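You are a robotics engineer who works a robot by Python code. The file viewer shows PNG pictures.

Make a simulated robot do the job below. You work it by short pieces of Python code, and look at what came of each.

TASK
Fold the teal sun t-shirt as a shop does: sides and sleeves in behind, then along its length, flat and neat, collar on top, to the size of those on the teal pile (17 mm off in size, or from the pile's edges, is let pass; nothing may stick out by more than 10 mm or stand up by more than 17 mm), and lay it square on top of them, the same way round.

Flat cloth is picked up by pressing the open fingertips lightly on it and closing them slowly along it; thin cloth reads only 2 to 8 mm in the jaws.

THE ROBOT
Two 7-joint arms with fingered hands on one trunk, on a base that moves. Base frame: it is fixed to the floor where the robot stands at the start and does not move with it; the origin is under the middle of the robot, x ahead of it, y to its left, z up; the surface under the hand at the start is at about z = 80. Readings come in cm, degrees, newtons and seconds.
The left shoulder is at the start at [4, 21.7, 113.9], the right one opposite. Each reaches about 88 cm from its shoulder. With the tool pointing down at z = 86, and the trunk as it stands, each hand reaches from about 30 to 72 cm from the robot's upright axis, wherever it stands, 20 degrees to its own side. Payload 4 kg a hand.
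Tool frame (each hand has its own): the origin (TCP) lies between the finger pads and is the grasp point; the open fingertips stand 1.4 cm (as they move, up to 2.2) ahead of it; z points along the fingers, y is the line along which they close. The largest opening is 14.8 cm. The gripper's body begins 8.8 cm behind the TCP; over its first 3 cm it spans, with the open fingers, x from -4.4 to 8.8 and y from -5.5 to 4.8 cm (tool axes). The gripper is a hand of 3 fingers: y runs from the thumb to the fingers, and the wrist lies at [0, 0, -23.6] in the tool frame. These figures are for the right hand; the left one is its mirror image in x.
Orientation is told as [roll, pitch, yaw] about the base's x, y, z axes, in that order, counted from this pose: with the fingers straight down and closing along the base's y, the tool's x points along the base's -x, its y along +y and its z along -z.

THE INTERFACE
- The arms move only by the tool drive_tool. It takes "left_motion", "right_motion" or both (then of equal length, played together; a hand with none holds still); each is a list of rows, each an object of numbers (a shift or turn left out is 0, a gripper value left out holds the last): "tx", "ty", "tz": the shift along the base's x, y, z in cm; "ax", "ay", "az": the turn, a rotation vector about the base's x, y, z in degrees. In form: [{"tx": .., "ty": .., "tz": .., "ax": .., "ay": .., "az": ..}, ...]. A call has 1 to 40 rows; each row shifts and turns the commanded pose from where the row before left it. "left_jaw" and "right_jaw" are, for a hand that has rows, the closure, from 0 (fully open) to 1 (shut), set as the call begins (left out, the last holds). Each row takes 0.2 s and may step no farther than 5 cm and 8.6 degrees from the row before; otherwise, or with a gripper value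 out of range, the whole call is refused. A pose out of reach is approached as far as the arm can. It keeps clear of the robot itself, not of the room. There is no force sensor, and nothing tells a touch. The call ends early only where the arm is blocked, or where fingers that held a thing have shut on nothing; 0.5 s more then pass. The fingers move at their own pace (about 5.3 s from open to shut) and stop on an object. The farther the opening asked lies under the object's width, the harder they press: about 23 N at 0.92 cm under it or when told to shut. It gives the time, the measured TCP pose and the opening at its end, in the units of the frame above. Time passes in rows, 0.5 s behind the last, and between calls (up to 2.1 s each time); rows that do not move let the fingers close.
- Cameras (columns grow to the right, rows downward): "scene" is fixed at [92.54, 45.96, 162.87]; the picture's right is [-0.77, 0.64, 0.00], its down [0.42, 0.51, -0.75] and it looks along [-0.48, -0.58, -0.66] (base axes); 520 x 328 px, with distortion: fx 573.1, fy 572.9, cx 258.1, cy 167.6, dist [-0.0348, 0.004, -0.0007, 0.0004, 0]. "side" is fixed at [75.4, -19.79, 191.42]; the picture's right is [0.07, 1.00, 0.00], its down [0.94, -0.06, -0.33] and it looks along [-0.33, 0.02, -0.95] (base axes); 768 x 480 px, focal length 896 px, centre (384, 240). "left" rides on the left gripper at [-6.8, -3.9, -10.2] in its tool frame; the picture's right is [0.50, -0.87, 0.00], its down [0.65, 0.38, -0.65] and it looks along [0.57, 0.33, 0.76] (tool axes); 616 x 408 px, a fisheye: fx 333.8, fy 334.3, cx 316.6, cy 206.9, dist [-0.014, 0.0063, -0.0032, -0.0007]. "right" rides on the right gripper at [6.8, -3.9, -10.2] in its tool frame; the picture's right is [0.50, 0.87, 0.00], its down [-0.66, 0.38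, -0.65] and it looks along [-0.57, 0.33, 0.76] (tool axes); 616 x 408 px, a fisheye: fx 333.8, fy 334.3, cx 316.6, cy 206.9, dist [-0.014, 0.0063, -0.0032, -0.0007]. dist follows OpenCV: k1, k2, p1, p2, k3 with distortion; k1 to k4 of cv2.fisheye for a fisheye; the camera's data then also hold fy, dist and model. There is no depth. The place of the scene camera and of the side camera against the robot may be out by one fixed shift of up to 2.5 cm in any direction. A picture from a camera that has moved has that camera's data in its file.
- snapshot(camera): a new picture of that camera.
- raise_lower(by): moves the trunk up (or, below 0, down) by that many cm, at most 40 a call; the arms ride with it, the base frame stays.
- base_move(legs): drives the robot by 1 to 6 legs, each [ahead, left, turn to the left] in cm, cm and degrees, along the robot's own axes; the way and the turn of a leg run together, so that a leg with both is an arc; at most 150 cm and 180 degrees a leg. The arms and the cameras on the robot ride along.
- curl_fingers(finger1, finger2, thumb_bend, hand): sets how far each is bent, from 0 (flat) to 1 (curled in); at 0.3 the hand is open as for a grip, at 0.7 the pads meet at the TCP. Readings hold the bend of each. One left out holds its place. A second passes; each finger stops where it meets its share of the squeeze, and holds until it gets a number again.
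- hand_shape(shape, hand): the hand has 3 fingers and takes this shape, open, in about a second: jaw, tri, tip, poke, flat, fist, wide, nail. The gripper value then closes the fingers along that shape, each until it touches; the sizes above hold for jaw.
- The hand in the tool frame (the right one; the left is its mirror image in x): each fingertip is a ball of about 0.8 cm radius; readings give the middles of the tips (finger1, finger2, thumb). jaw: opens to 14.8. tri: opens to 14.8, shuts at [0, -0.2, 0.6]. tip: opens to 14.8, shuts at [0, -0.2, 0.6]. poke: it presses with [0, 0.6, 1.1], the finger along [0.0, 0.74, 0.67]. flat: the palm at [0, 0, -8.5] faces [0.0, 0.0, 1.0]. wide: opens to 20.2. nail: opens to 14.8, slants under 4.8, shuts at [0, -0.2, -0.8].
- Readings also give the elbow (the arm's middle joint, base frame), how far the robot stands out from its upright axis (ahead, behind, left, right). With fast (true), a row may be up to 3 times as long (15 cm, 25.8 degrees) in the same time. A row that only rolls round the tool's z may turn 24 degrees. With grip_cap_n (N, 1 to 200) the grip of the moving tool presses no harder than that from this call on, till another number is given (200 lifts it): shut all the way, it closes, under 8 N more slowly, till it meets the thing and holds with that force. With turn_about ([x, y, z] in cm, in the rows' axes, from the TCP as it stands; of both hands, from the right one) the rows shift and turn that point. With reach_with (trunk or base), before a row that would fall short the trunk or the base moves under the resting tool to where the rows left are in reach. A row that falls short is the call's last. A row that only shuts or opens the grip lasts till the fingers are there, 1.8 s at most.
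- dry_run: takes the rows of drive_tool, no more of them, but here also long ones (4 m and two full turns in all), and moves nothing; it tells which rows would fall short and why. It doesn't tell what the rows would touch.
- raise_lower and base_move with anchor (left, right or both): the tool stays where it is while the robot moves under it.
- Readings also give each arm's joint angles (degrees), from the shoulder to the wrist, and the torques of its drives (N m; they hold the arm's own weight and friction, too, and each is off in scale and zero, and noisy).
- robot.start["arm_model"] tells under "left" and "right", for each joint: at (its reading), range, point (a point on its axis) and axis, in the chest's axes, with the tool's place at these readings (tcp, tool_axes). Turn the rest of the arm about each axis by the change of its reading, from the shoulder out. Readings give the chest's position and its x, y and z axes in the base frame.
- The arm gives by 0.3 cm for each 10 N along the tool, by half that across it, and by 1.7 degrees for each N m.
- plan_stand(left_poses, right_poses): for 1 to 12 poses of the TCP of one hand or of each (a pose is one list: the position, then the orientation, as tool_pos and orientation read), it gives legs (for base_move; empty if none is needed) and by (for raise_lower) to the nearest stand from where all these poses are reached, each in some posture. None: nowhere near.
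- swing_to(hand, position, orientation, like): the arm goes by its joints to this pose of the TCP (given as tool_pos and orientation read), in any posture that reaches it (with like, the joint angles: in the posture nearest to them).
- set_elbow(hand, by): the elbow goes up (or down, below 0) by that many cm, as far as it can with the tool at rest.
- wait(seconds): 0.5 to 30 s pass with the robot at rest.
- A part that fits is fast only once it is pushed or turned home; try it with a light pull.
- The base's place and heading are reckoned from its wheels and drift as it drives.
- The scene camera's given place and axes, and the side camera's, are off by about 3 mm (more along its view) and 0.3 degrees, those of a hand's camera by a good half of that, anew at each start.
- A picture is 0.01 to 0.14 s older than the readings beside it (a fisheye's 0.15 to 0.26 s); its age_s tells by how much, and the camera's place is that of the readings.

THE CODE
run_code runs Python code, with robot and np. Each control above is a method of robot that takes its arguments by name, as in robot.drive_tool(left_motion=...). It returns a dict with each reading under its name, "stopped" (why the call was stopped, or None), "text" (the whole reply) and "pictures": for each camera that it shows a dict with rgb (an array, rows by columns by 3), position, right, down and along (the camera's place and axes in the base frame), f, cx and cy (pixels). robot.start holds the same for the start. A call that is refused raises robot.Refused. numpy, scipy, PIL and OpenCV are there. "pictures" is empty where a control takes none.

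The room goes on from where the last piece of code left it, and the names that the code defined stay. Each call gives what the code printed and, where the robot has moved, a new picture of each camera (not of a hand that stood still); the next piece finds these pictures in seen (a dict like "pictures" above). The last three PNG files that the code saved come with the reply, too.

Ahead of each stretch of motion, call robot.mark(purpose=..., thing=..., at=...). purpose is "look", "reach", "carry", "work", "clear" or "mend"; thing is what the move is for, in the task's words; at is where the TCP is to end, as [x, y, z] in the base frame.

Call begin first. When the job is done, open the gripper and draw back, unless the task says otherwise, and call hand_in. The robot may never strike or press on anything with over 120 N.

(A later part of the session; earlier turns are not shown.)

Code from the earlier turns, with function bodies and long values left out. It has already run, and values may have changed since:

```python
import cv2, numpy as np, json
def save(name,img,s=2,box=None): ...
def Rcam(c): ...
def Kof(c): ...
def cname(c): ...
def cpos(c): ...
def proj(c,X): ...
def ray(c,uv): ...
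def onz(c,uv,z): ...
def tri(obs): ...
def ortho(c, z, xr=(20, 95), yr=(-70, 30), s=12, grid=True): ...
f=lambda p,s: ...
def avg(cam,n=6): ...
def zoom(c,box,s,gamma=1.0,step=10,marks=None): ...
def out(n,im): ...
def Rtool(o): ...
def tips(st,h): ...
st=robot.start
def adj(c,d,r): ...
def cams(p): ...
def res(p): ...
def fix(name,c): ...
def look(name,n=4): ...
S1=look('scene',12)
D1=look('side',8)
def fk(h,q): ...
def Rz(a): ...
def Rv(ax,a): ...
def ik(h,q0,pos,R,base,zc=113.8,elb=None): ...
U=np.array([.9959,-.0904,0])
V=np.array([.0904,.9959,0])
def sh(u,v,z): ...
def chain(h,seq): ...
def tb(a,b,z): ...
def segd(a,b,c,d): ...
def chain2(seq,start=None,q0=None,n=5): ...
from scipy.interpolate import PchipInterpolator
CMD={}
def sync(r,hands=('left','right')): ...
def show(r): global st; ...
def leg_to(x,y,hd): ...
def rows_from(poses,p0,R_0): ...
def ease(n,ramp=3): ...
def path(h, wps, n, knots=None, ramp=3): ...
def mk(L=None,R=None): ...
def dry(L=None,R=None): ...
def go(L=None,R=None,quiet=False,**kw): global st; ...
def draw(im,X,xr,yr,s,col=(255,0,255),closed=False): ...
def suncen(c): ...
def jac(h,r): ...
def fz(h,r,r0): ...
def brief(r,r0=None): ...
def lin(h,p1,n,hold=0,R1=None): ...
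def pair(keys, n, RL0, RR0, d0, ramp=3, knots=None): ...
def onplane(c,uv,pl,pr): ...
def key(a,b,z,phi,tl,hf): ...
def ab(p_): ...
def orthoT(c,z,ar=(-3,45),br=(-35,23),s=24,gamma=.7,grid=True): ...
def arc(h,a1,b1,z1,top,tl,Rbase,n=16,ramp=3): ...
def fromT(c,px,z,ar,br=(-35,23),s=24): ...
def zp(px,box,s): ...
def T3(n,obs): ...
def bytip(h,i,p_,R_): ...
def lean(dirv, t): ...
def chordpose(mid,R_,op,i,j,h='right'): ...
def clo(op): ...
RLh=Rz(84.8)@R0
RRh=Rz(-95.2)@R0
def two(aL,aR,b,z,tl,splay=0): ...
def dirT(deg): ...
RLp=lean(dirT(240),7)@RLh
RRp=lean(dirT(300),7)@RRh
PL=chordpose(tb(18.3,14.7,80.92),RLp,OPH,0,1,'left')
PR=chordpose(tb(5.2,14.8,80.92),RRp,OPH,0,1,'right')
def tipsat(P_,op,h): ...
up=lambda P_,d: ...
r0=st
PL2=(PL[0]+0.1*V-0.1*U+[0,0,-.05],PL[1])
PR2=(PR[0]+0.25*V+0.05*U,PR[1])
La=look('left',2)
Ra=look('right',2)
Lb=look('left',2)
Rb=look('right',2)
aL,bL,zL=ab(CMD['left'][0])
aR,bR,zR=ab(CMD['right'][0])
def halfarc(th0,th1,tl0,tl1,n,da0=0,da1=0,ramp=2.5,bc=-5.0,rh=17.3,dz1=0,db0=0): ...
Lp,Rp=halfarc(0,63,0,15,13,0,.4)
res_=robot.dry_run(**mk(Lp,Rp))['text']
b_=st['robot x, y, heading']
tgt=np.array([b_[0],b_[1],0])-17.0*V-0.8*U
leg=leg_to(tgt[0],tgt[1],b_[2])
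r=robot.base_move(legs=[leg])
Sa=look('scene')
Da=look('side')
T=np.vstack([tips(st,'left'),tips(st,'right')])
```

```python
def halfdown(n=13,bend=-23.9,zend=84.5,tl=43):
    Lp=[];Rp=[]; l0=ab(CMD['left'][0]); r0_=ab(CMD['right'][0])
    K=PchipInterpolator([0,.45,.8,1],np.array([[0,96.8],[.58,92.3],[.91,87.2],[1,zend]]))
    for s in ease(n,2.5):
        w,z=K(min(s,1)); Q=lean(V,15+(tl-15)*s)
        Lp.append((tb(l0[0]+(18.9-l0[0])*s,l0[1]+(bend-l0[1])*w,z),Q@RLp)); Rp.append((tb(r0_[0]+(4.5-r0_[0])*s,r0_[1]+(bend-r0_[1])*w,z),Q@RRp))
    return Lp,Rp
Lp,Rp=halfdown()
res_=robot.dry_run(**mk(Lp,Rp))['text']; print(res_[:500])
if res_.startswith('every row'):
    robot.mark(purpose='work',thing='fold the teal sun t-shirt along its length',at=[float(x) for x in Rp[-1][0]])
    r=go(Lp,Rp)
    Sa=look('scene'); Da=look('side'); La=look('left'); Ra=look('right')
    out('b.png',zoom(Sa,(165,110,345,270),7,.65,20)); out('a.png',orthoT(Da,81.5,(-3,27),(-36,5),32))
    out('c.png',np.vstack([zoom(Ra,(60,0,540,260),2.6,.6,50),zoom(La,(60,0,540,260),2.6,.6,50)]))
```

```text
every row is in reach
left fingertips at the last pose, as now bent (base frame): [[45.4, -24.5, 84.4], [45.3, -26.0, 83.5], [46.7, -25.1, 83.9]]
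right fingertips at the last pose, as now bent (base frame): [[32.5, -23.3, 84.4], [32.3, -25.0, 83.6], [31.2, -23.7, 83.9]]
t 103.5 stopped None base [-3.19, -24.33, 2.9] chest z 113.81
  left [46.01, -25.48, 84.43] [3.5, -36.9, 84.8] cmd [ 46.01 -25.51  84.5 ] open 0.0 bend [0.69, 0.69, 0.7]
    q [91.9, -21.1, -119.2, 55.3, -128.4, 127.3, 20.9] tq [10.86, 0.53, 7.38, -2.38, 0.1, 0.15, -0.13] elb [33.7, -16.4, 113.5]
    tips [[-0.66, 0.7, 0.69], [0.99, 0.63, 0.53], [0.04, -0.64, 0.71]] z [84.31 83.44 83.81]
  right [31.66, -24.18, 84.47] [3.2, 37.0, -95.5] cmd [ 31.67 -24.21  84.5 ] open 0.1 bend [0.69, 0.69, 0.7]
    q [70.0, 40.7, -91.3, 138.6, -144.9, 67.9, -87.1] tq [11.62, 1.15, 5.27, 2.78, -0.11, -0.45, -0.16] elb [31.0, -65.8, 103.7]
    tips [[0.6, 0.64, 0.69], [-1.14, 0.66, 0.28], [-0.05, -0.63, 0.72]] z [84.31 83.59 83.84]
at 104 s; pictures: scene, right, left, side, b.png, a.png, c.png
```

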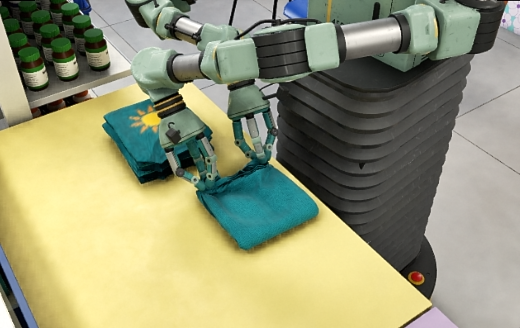

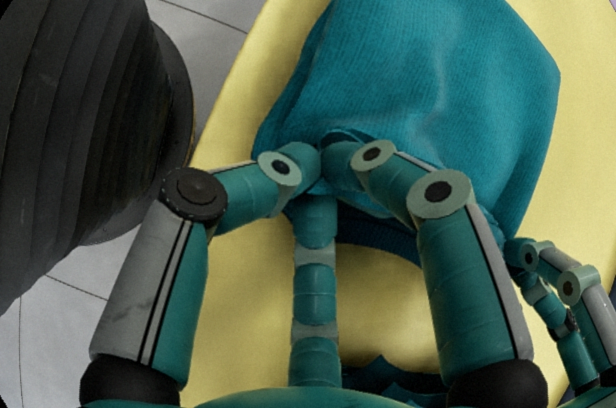

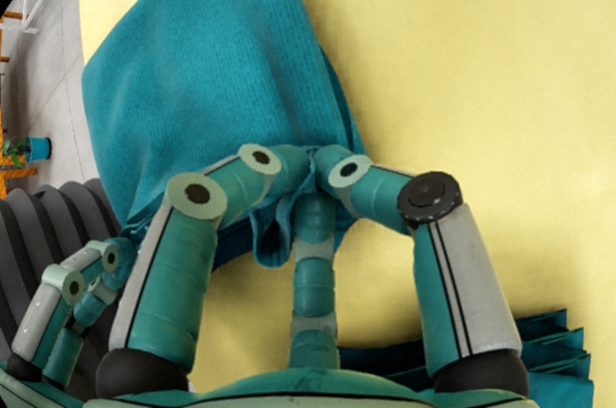

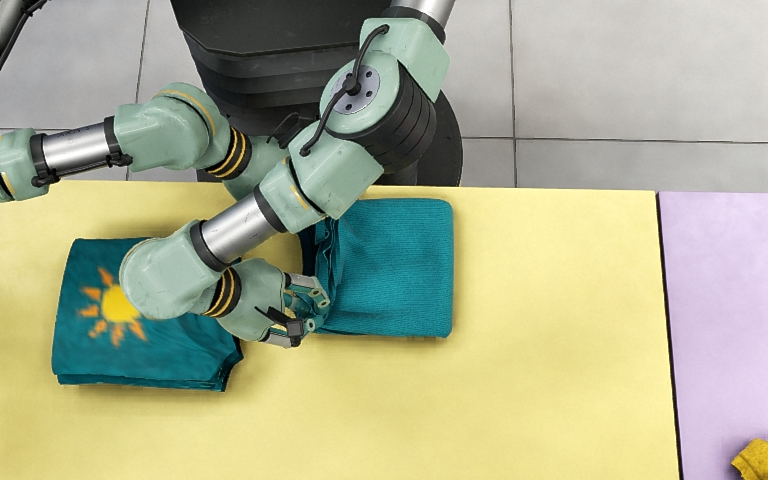

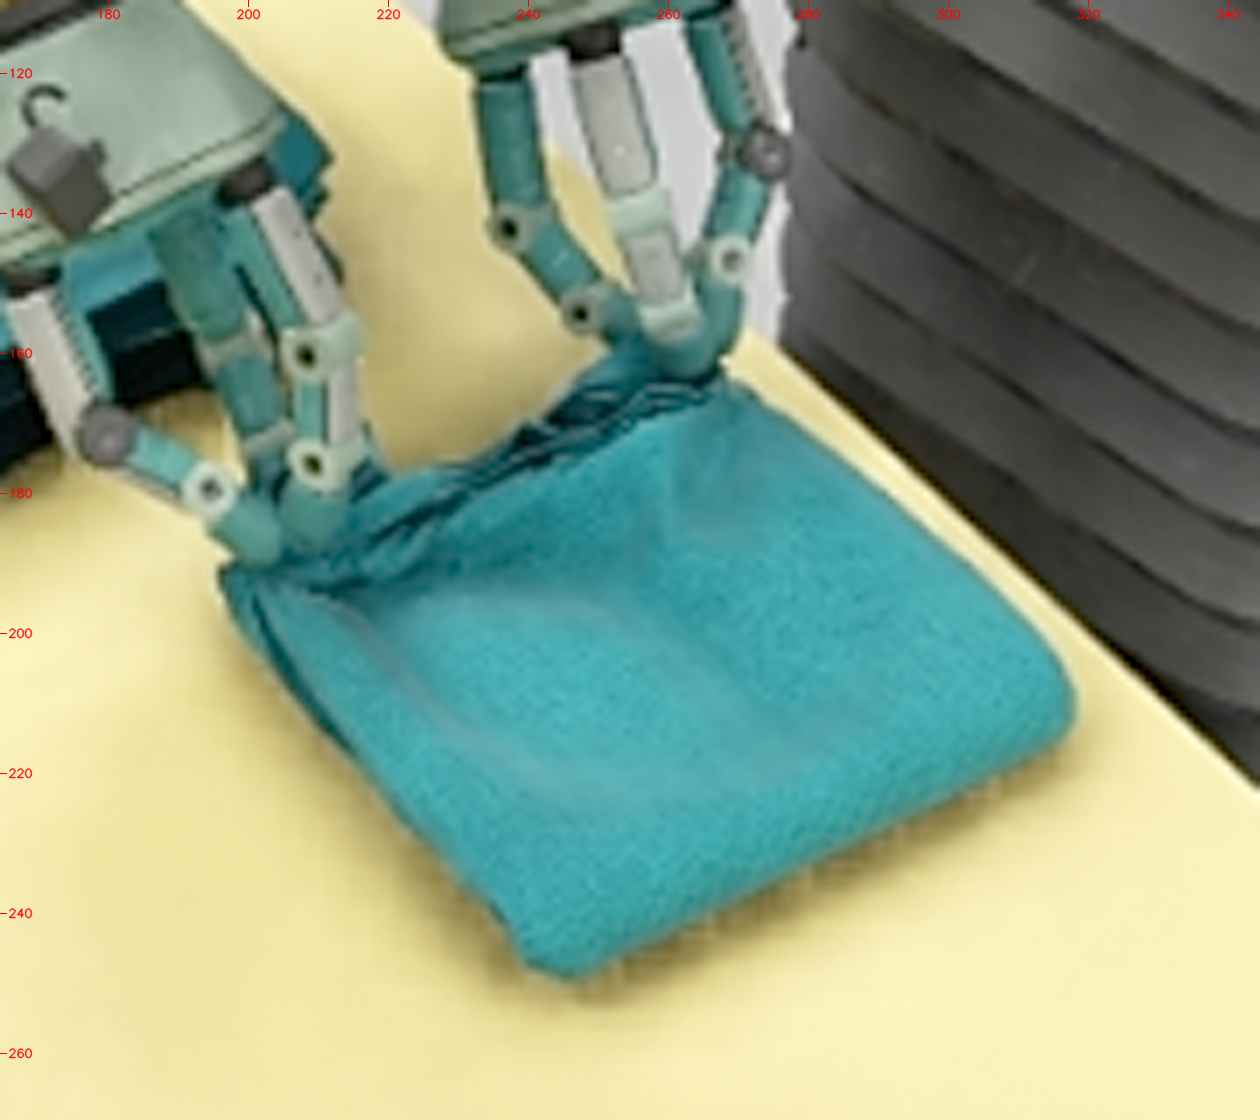

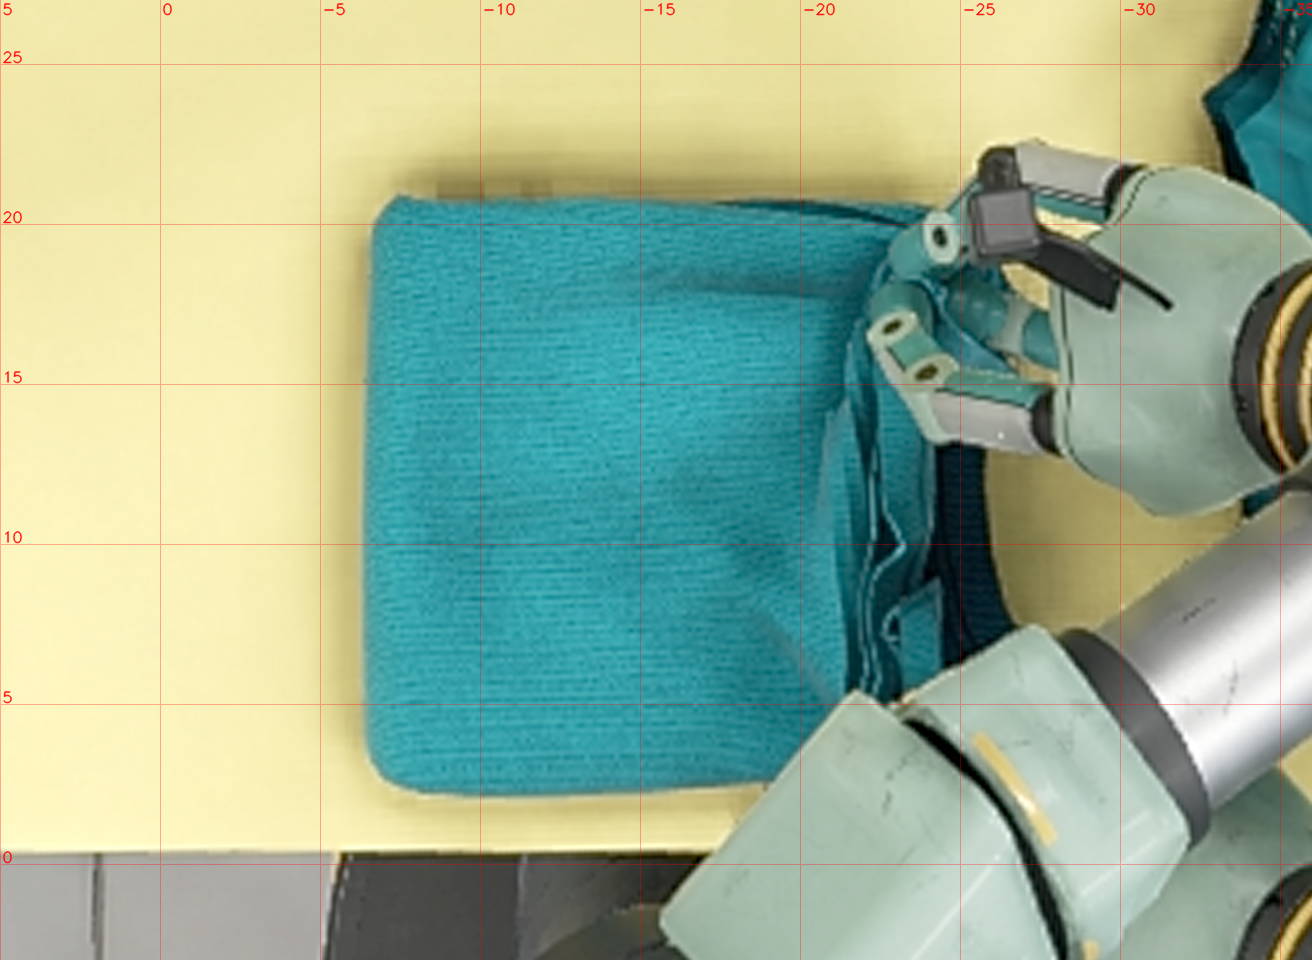

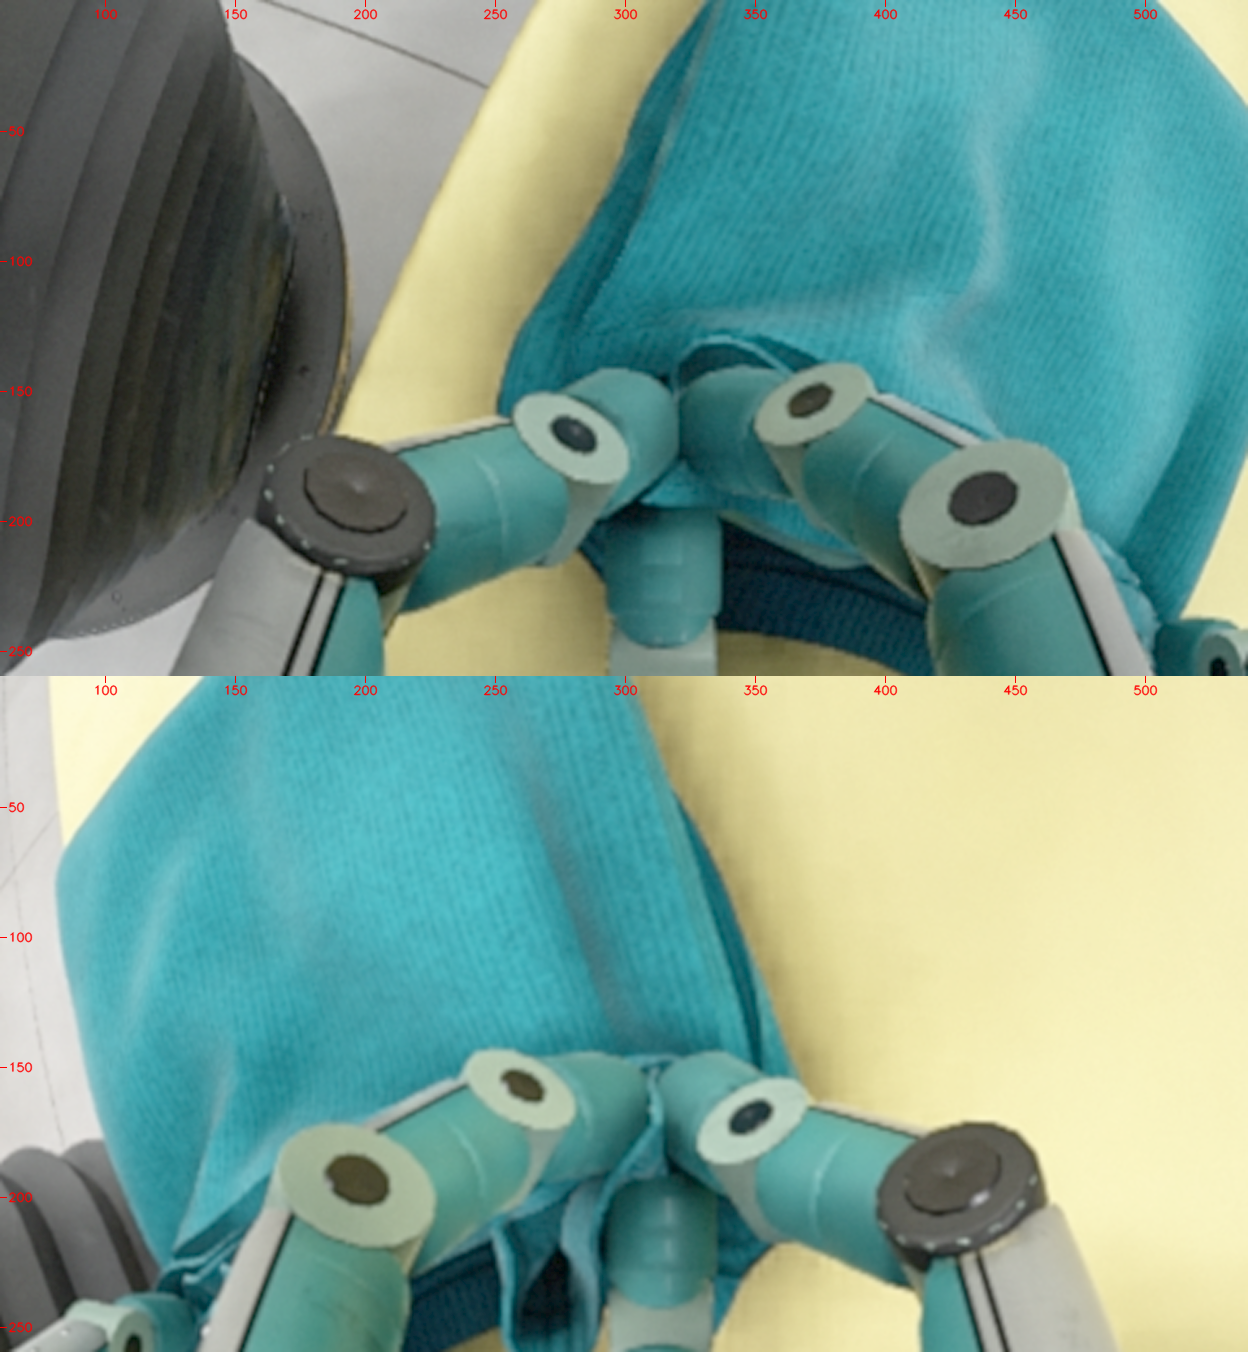

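```python
def byf(h,i,p_,R_,op):
    r_=(op+1.6)/2; loc={'right':[[.866,.5],[-.866,.5],[0,-1]],'left':[[-.866,.5],[.866,.5],[0,-1]]}[h]
    return (np.array(p_)-R_@np.r_[r_*np.array(loc[i]),.6],R_)
print([ab(x) for x in tips(st,'left')],[ab(x) for x in tips(st,'right')])
OPR=2.6
way=[(-24.3,83.9,32),(-26.5,83.2,14),(-27.2,84.3,3),(-25.5,88.5,-3),(-19,91,-5)]
kn=[0,.22,.46,.58,.78,1]
Lp=path('left',[byf('left',0,tb(18.0,b,z),lean(V,t)@RLp,OPR) for b,z,t in way],20,knots=kn,ramp=2)
Rp=path('right',[byf('right',0,tb(5.4,b,z),lean(V,t)@RRp,OPR) for b,z,t in way],20,knots=kn,ramp=2)
for i in (3,5,7,9,11,13): print(tipsat(Lp[i],OPR,'left').ravel())
res_=robot.dry_run(**mk(Lp,Rp))['text']; print(res_[:300])
if res_.startswith('every row'):
    robot.mark(purpose='clear',thing='let go of the hem of the teal sun t-shirt',at=[float(x) for x in Rp[-1][0]])
    r=go(Lp,Rp,left_jaw=clo(OPR),right_jaw=clo(OPR))
    Sa=look('scene'); Da=look('side'); La=look('left'); Ra=look('right')
    out('b.png',zoom(Sa,(165,110,345,270),7,.65,20)); out('a.png',orthoT(Da,82,(-3,27),(-36,5),32))
    out('c.png',np.vstack([zoom(Ra,(60,60,540,360),2.4,.6,50),zoom(La,(60,60,540,360),2.4,.6,50)]))
```

```text
[array([ 18.15, -22.95,  84.31]), array([ 18.23, -24.37,  83.44]), array([ 19.49, -23.45,  83.81])] [array([  5.17, -23.  ,  84.31]), array([  5.16, -24.64,  83.59]), array([  3.9 , -23.45,  83.84])]
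[ 17.96 -23.86  84.06  17.98 -27.07  82.34  21.11 -25.36  83.03]
[ 18.03 -24.91  83.7   18.04 -28.3   82.38  21.18 -26.52  82.87]
[ 18.01 -25.96  83.38  18.02 -29.5   82.56  21.16 -27.68  82.78]
[ 18.   -26.79  83.32  18.01 -30.42  83.05  21.15 -28.58  83.  ]
[ 18.   -27.16  84.78  18.01 -30.79  85.03  21.15 -28.98  84.72]
[ 18.   -26.29  87.29  18.01 -29.9   87.75  21.15 -28.11  87.33]
every row is in reach
left fingertips at the last pose, as now bent (base frame): [[45.9, -21.7, 91.0], [45.7, -23.3, 91.6], [47.1, -22.5, 91.1]]
right fingertips at the last pose, as now bent (base frame): [[32.6, -20.5, 91.1], [32.3, -22.2, 91.8], [31.2, -21.1, 91.1]]
t 108.7 stopped None base [-3.19, -24.33, 2.9] chest z 113.87
  left [46.49, -22.29, 91.85] [3.4, 11.0, 85.1] cmd [ 46.49 -22.32  91.87] open 2.86 bend [0.63, 0.63, 0.62]
    q [86.5, 16.3, -82.2, 89.0, -120.0, 107.0, 30.3] tq [11.75, -0.74, 11.03, -0.05, 0.36, 0.03, -0.22] elb [35.1, 6.71, 112.2]
    tips [[-1.91, 0.98, 0.61], [1.88, 1.1, 0.65], [0.01, -2.21, 0.65]] z [90.94 91.64 91.09]
  right [31.85, -20.99, 91.85] [3.6, -10.9, -95.4] cmd [ 31.77 -20.98  91.87] open 2.46 bend [0.63, 0.63, 0.63]
    q [100.0, 3.1, -97.7, 114.0, -117.8, 110.7, -98.2] tq [14.82, 1.38, 5.71, -0.12, 0.2, 0.07, -0.26] elb [38.1, -42.9, 119.9]
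    tips [[1.75, 1.09, 0.58], [-1.74, 1.13, 0.6], [0.0, -2.16, 0.56]] z [91.02 91.66 91.17]
at 109 s; pictures: scene, right, left, side, b.png, a.png, c.png
```

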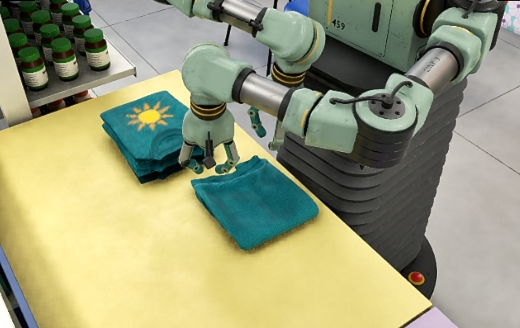

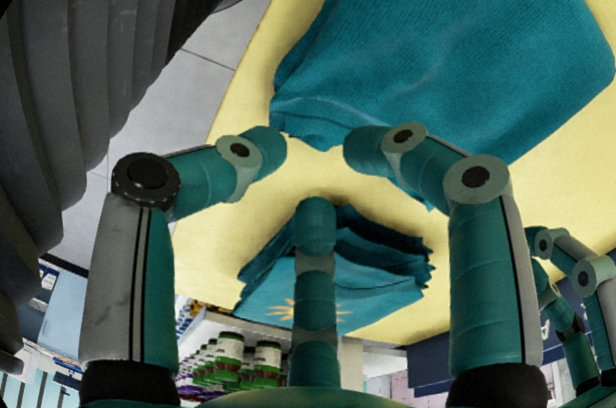

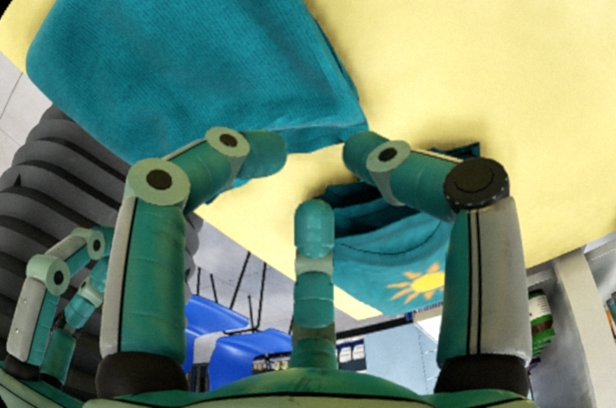

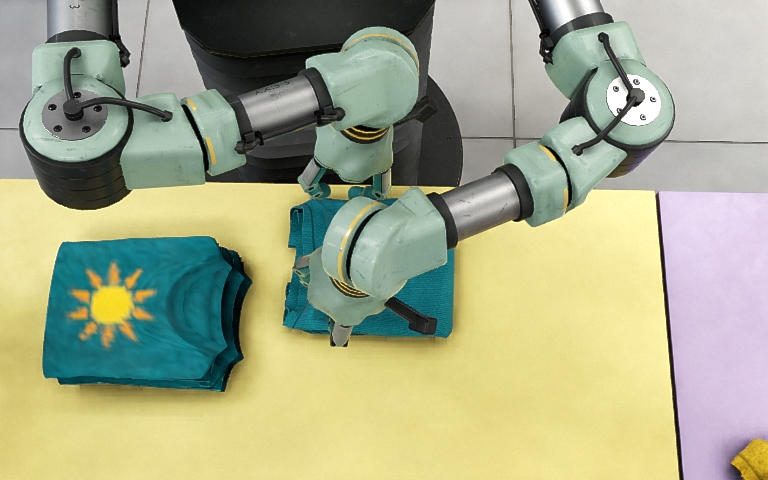

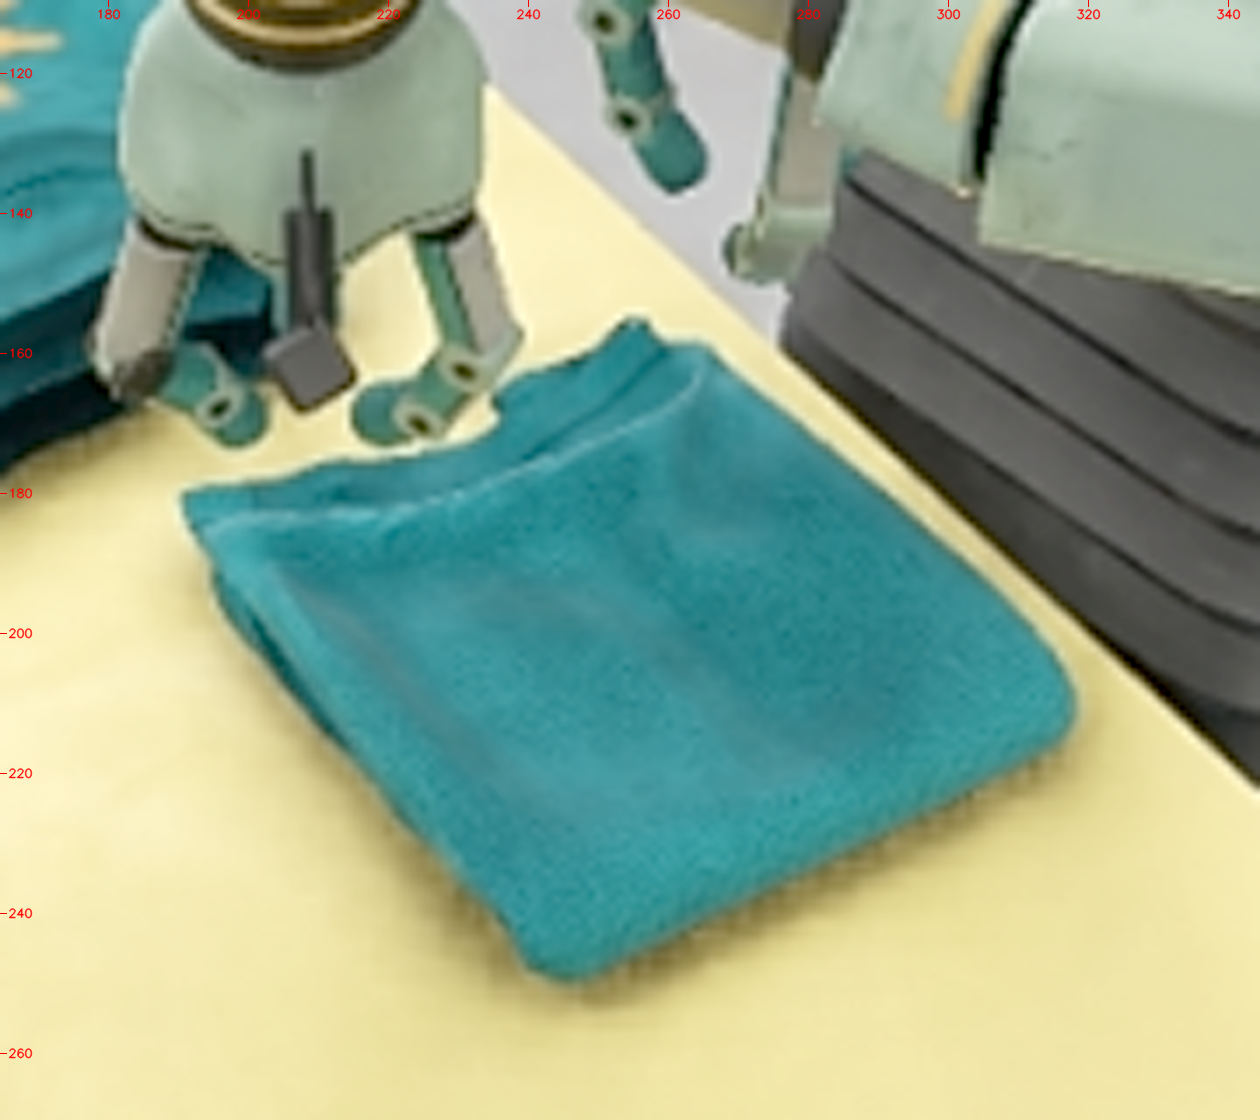

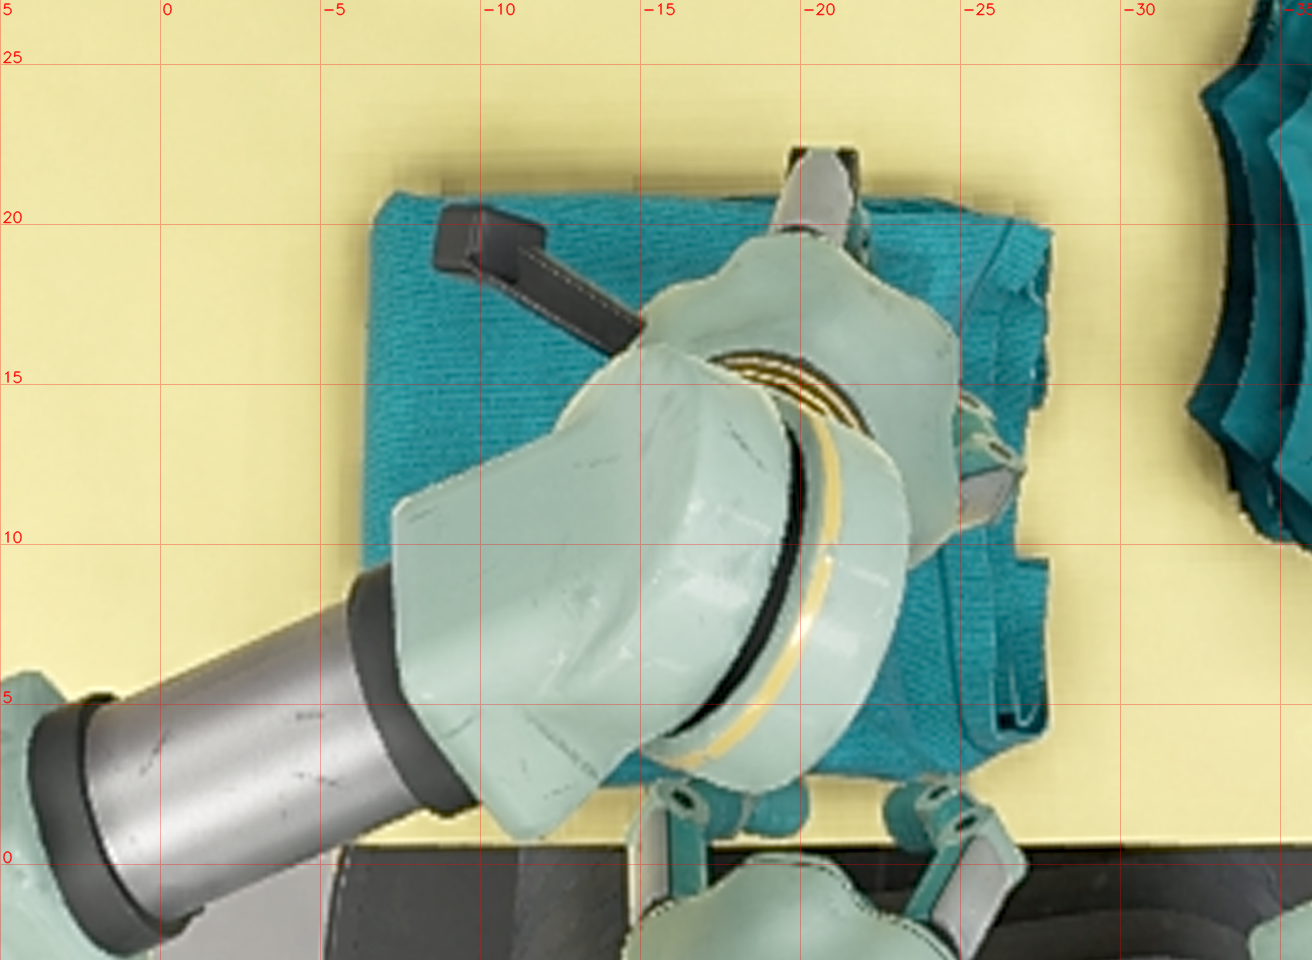

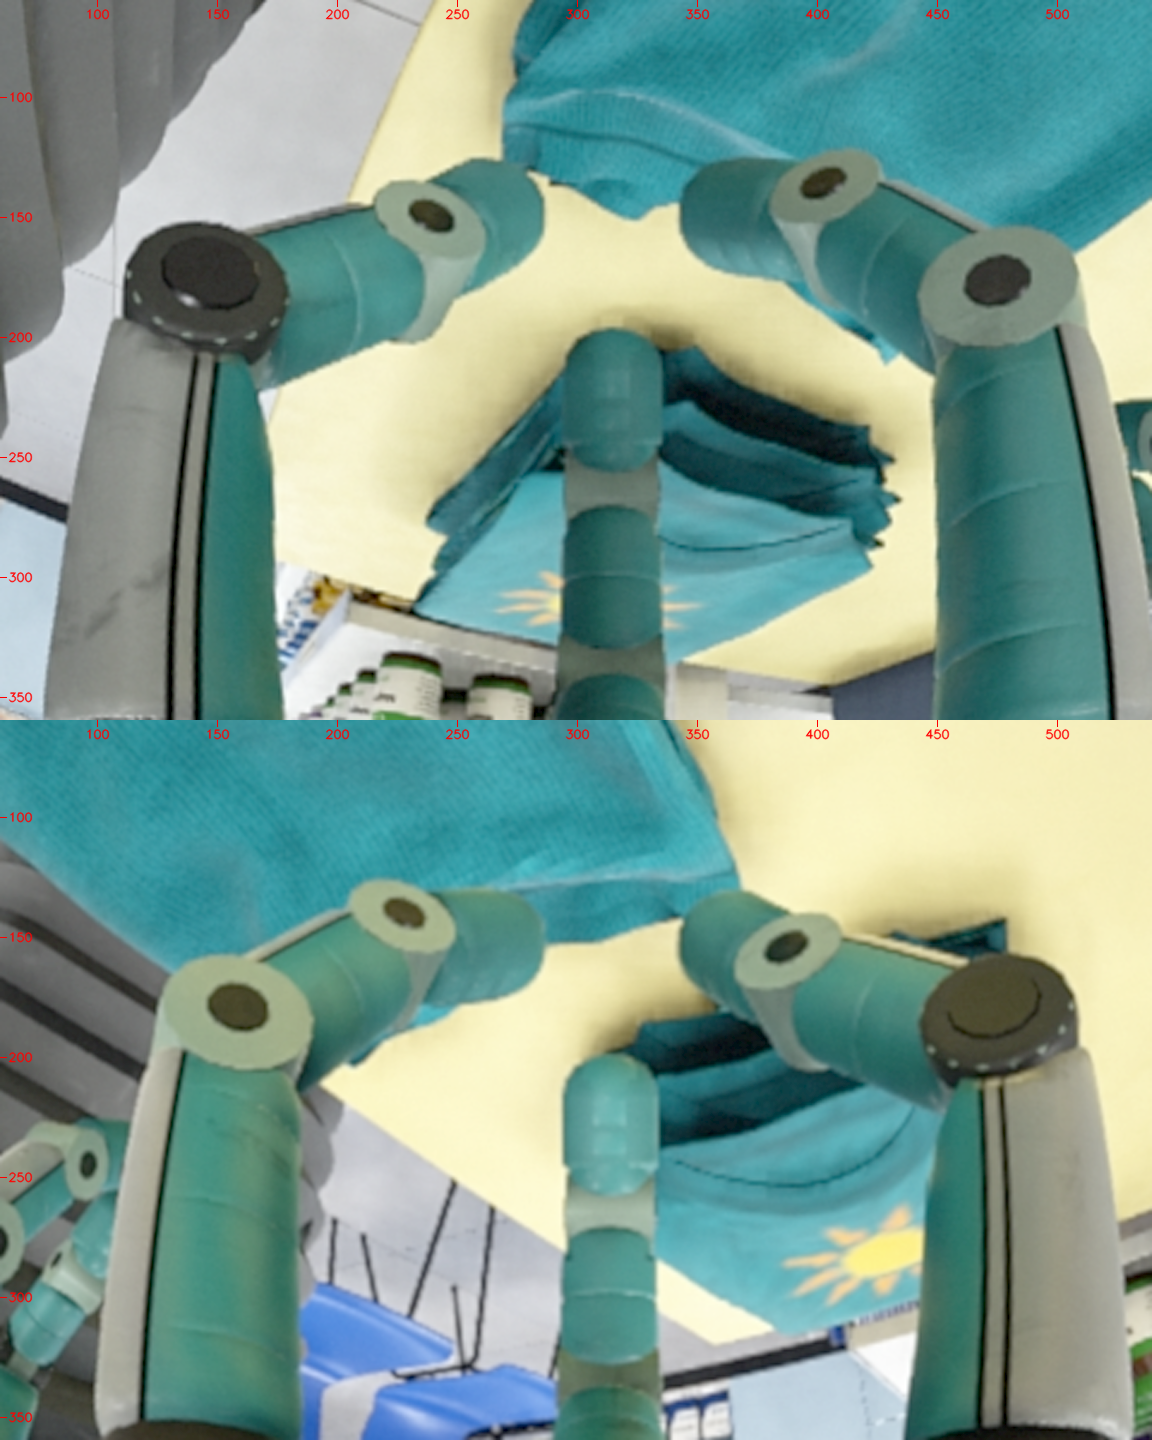

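```python
def pileview(c,z=85.5,grid=True): return orthoT(c,z,(5,32),(-60,-29),26,.7,grid)
out('a.png',np.hstack([pileview(D1),pileview(Da)]))
def register(A,B,mask=None):
    ga=(A[...,0].astype(np.float32))/255; gb=B[...,0].astype(np.float32)/255
    W=np.eye(2,3,dtype=np.float32)
    for sg in (15,6,2):
        cc,W=cv2.findTransformECC(cv2.GaussianBlur(ga,(0,0),sg),cv2.GaussianBlur(gb,(0,0),sg),W,cv2.MOTION_EUCLIDEAN,(3,200,1e-6),mask,1)
    return W,cc
def sunshift(c0,c1):
    A=orthoT(c0,85.5,(11,26.5),(-55,-40),26,1,False); B=orthoT(c1,85.5,(11,26.5),(-55,-40),26,1,False)
    W,cc=register(A,B); c=np.array([A.shape[1]/2,A.shape[0]/2]); d=W[:,:2]@c+W[:,2]-c
    return 'da %.2f db %.2f turn %.2f cc %.3f'%(-d[1]/26,-d[0]/26,-np.degrees(np.arctan2(W[1,0],W[0,0])),cc)
print(sunshift(D1,Da))
out('b.png',np.hstack([zoom(S1,(90,80,230,200),6,.6),zoom(Sa,(90,80,230,200),6,.6)]))
out('c.png',zoom(Ra,(150,270,450,408),5,.7,20))
```

```text
da 0.22 db -1.27 turn 2.01 cc 1.000
at 109 s; pictures: a.png, b.png, c.png
```

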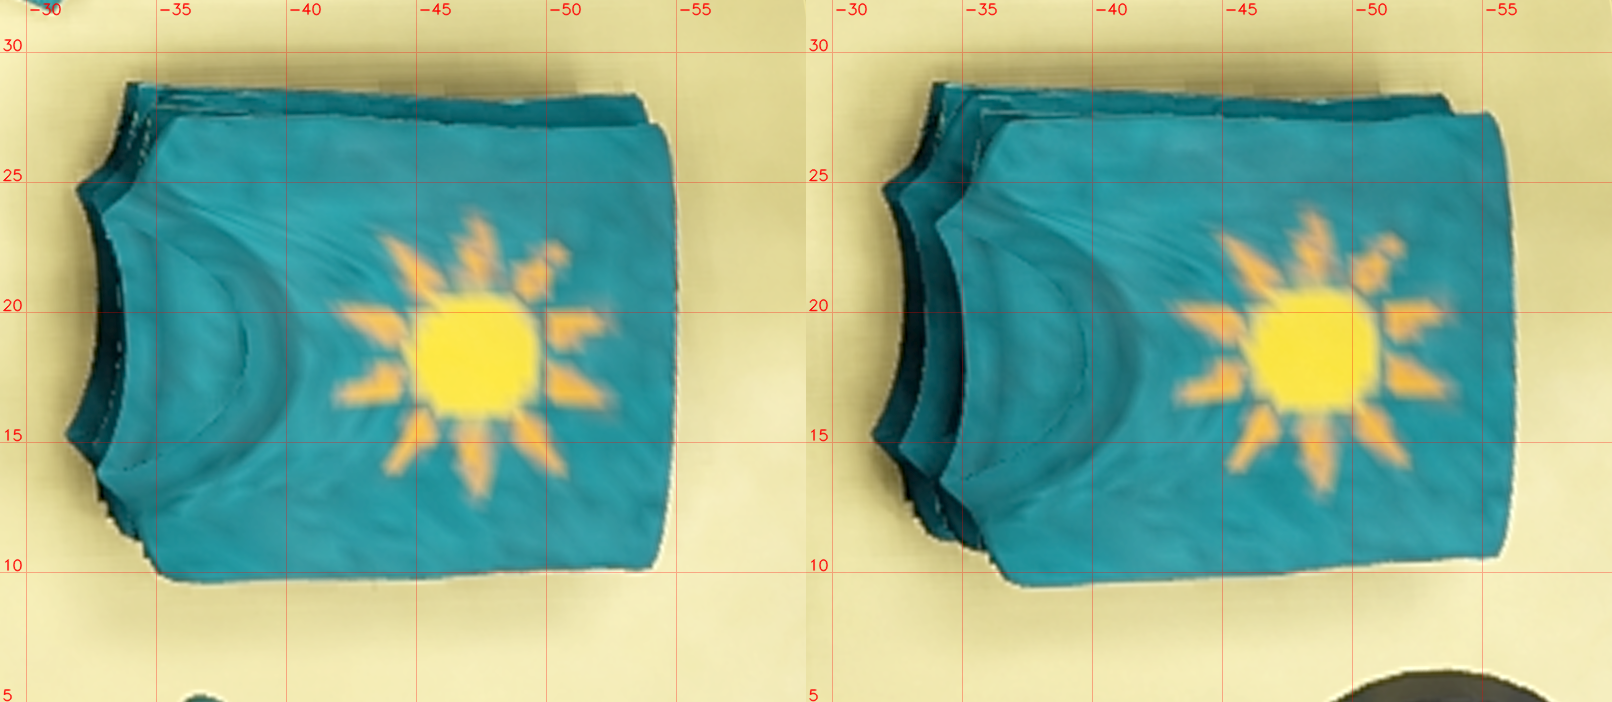

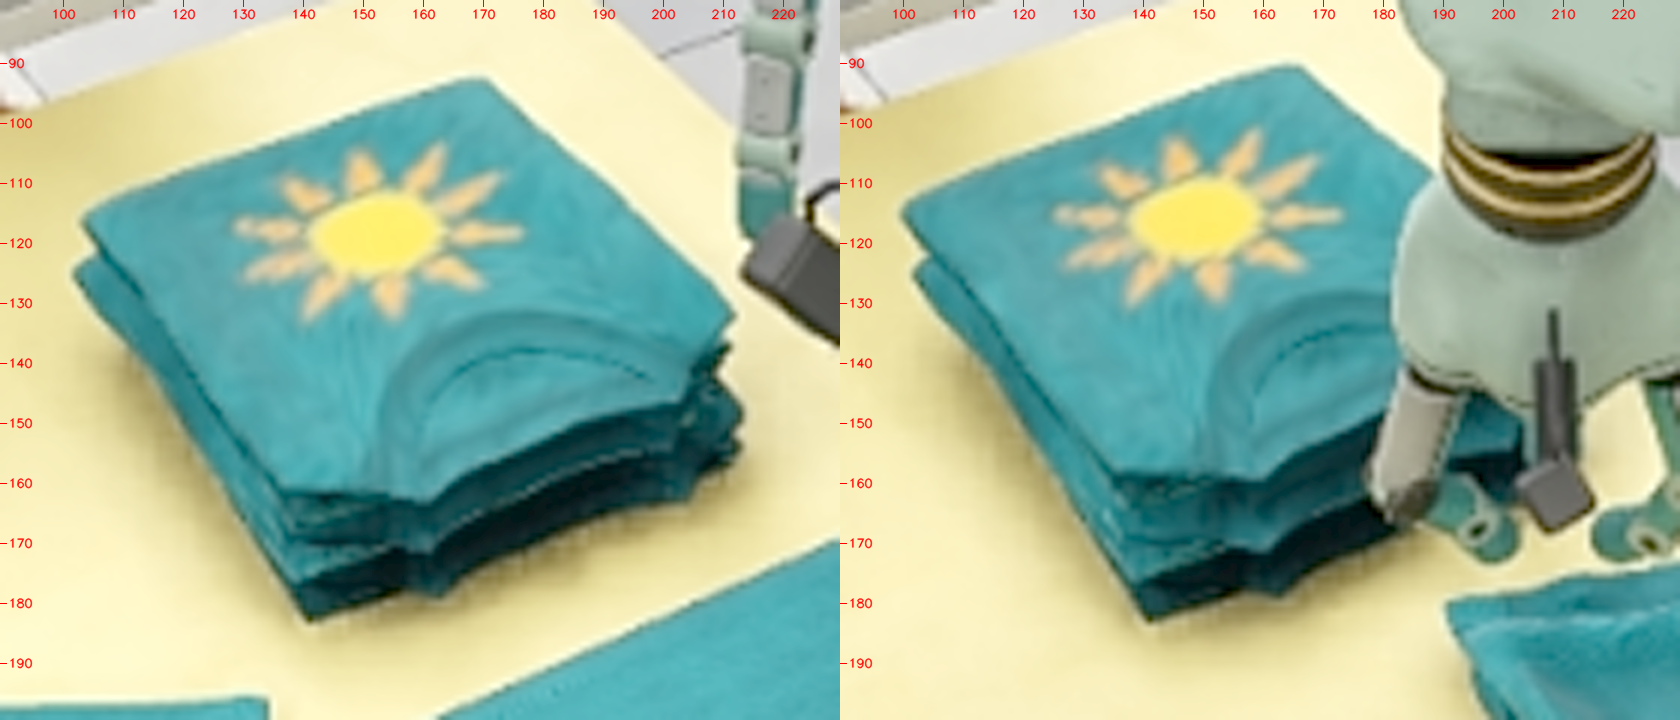

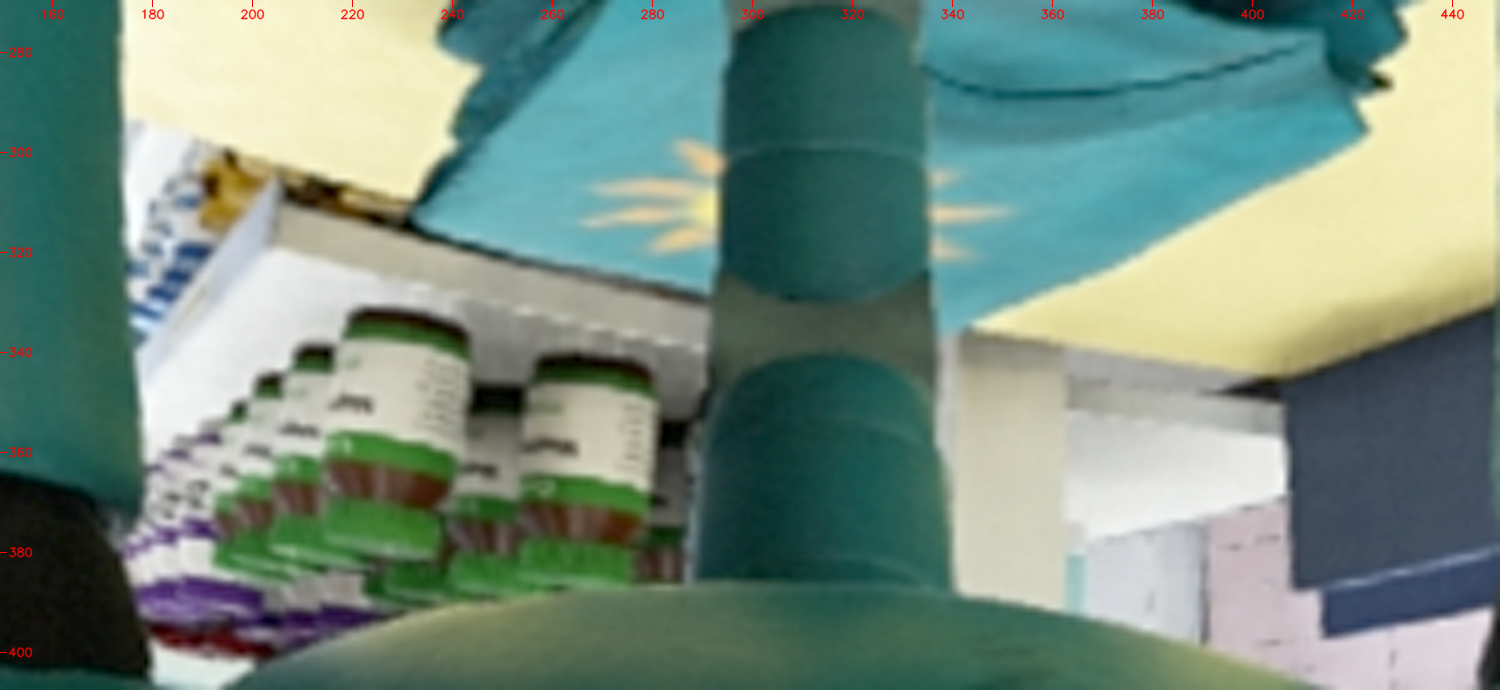

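```python
RLf=lean(dirT(240),11)@RLh; RRf=lean(dirT(300),11)@RRh
OPF=4.0
PLf=chordpose(tb(19.2,-7.65,81.5),RLf,OPF,0,1,'left'); PRf=chordpose(tb(4.4,-7.6,81.5),RRf,OPF,0,1,'right')
RM=Rz(-30)@RRh; OPM=6.0
m=lambda b,z:chordpose(tb(18.6,b,z),RM,OPM,0,2,'right')
print(tipsat(m(-58.5,84.5),OPM,'right'))
Rp=path('right',[(tb(9,-38,93.5),Rz(-14)@RRh),m(-57.5,90.5),m(-58.8,86.3),m(-58.2,84.5),m(-56.6,84.5)],20,knots=[0,.27,.6,.76,.87,1],ramp=3)
Lp=path('left',[up(PLf,7)],20,ramp=4)
res_=robot.dry_run(**mk(Lp,Rp))['text']; print(res_[:300])
if res_.startswith('every row'):
    robot.mark(purpose='mend',thing='top shirt of the teal pile, nudged out of square',at=[float(x) for x in Rp[-1][0]])
    r=go(Lp,Rp,left_jaw=clo(OPF),right_jaw=clo(OPM))
    print([ab(x) for x in tips(r,'right')])
    Sa=look('scene'); Da=look('side'); Ra=look('right')
    out('a.png',np.hstack([pileview(D1),pileview(Da)])); out('b.png',np.hstack([zoom(S1,(90,60,230,200),6,.6),zoom(Sa,(90,60,230,200),6,.6,10,tips(r,'right'))]))
    out('c.png',orthoT(Da,82,(-3,27),(-36,5),32))
```

```text
[[ 21.89 -58.5   84.5 ]
 [ 18.6  -64.2   84.5 ]
 [ 15.31 -58.5   84.5 ]]
Traceback (most recent call last):
  File "code48", line 10, in <module>
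    res_=robot.dry_run(**mk(Lp,Rp))['text']; print(res_[:300])
                         ~~^^^^^^^
  File "code10", line 41, in mk
    assert mt<=5 and ma<=8.6,(h,mt,ma)
           ^^^^^^^^^^^^^^^^^
AssertionError: ('right', np.float64(5.125674748943146), np.float64(3.8913909147732184))
at 109 s; pictures: none, as the robot has not moved
```

```python
Rp=path('right',[(tb(9,-38,93.5),Rz(-14)@RRh),m(-57.5,90.5),m(-58.8,86.3),m(-58.2,84.5),m(-56.6,84.5)],23,knots=[0,.29,.63,.78,.88,1],ramp=3)
Lp=path('left',[up(PLf,7)],23,ramp=4)
res_=robot.dry_run(**mk(Lp,Rp))['text']; print(res_[:300])
if res_.startswith('every row'):
    robot.mark(purpose='mend',thing='top shirt of the teal pile, nudged out of square',at=[float(x) for x in Rp[-1][0]])
    r=go(Lp,Rp,left_jaw=clo(OPF),right_jaw=clo(OPM))
    print([ab(x) for x in tips(r,'right')])
    Sa=look('scene'); Da=look('side'); Ra=look('right')
    out('a.png',np.hstack([pileview(D1),pileview(Da)])); out('b.png',np.hstack([zoom(S1,(90,60,230,200),6,.6),zoom(Sa,(90,60,230,200),6,.6,10,tips(r,'right'))]))
    out('c.png',orthoT(Da,82,(-3,27),(-36,5),32))
```

```text
every row is in reach
left fingertips at the last pose, as now bent (base frame): [[48.3, -7.4, 88.1], [47.9, -11.2, 88.7], [51.3, -9.6, 88.1]]
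right fingertips at the last pose, as now bent (base frame): [[44.5, -59.1, 84.4], [42.5, -62.0, 84.4], [40.9, -58.7, 84.4]]
t 114.4 stopped None base [-3.19, -24.33, 2.9] chest z 113.72
  left [49.18, -9.37, 88.95] [5.7, 9.5, 85.5] cmd [49.23 -9.4  88.96] open 4.12 bend [0.59, 0.59, 0.59]
    q [86.4, 29.5, -86.7, 85.1, -116.7, 106.7, 13.4] tq [11.48, 0.59, 10.87, 0.21, 0.41, 0.04, -0.21] elb [32.1, 14.6, 111.9]
    tips [[-2.47, 1.4, 0.6], [2.36, 1.44, 0.52], [-0.02, -2.67, 0.64]] z [88.09 88.97 88.06]
  right [42.54, -60.07, 85.01] [-0.1, 0.3, -125.1] cmd [ 42.58 -59.94  85.1 ] open 5.89 bend [0.54, 0.54, 0.54]
    q [93.6, 67.0, -104.1, 109.0, -120.6, 94.4, -128.1] tq [11.59, -1.2, 6.4, 0.4, 0.19, -0.08, -0.26] elb [20.7, -77.3, 114.1]
    tips [[3.14, 1.87, 0.49], [-3.21, 1.91, 0.56], [0.05, -3.75, 0.59]] z [84.53 84.43 84.43]
[array([ 21.75, -56.84,  84.53]), array([ 18.62, -62.36,  84.43]), array([ 15.34, -56.71,  84.43])]
at 114 s; pictures: scene, right, left, side, a.png, b.png, c.png
```

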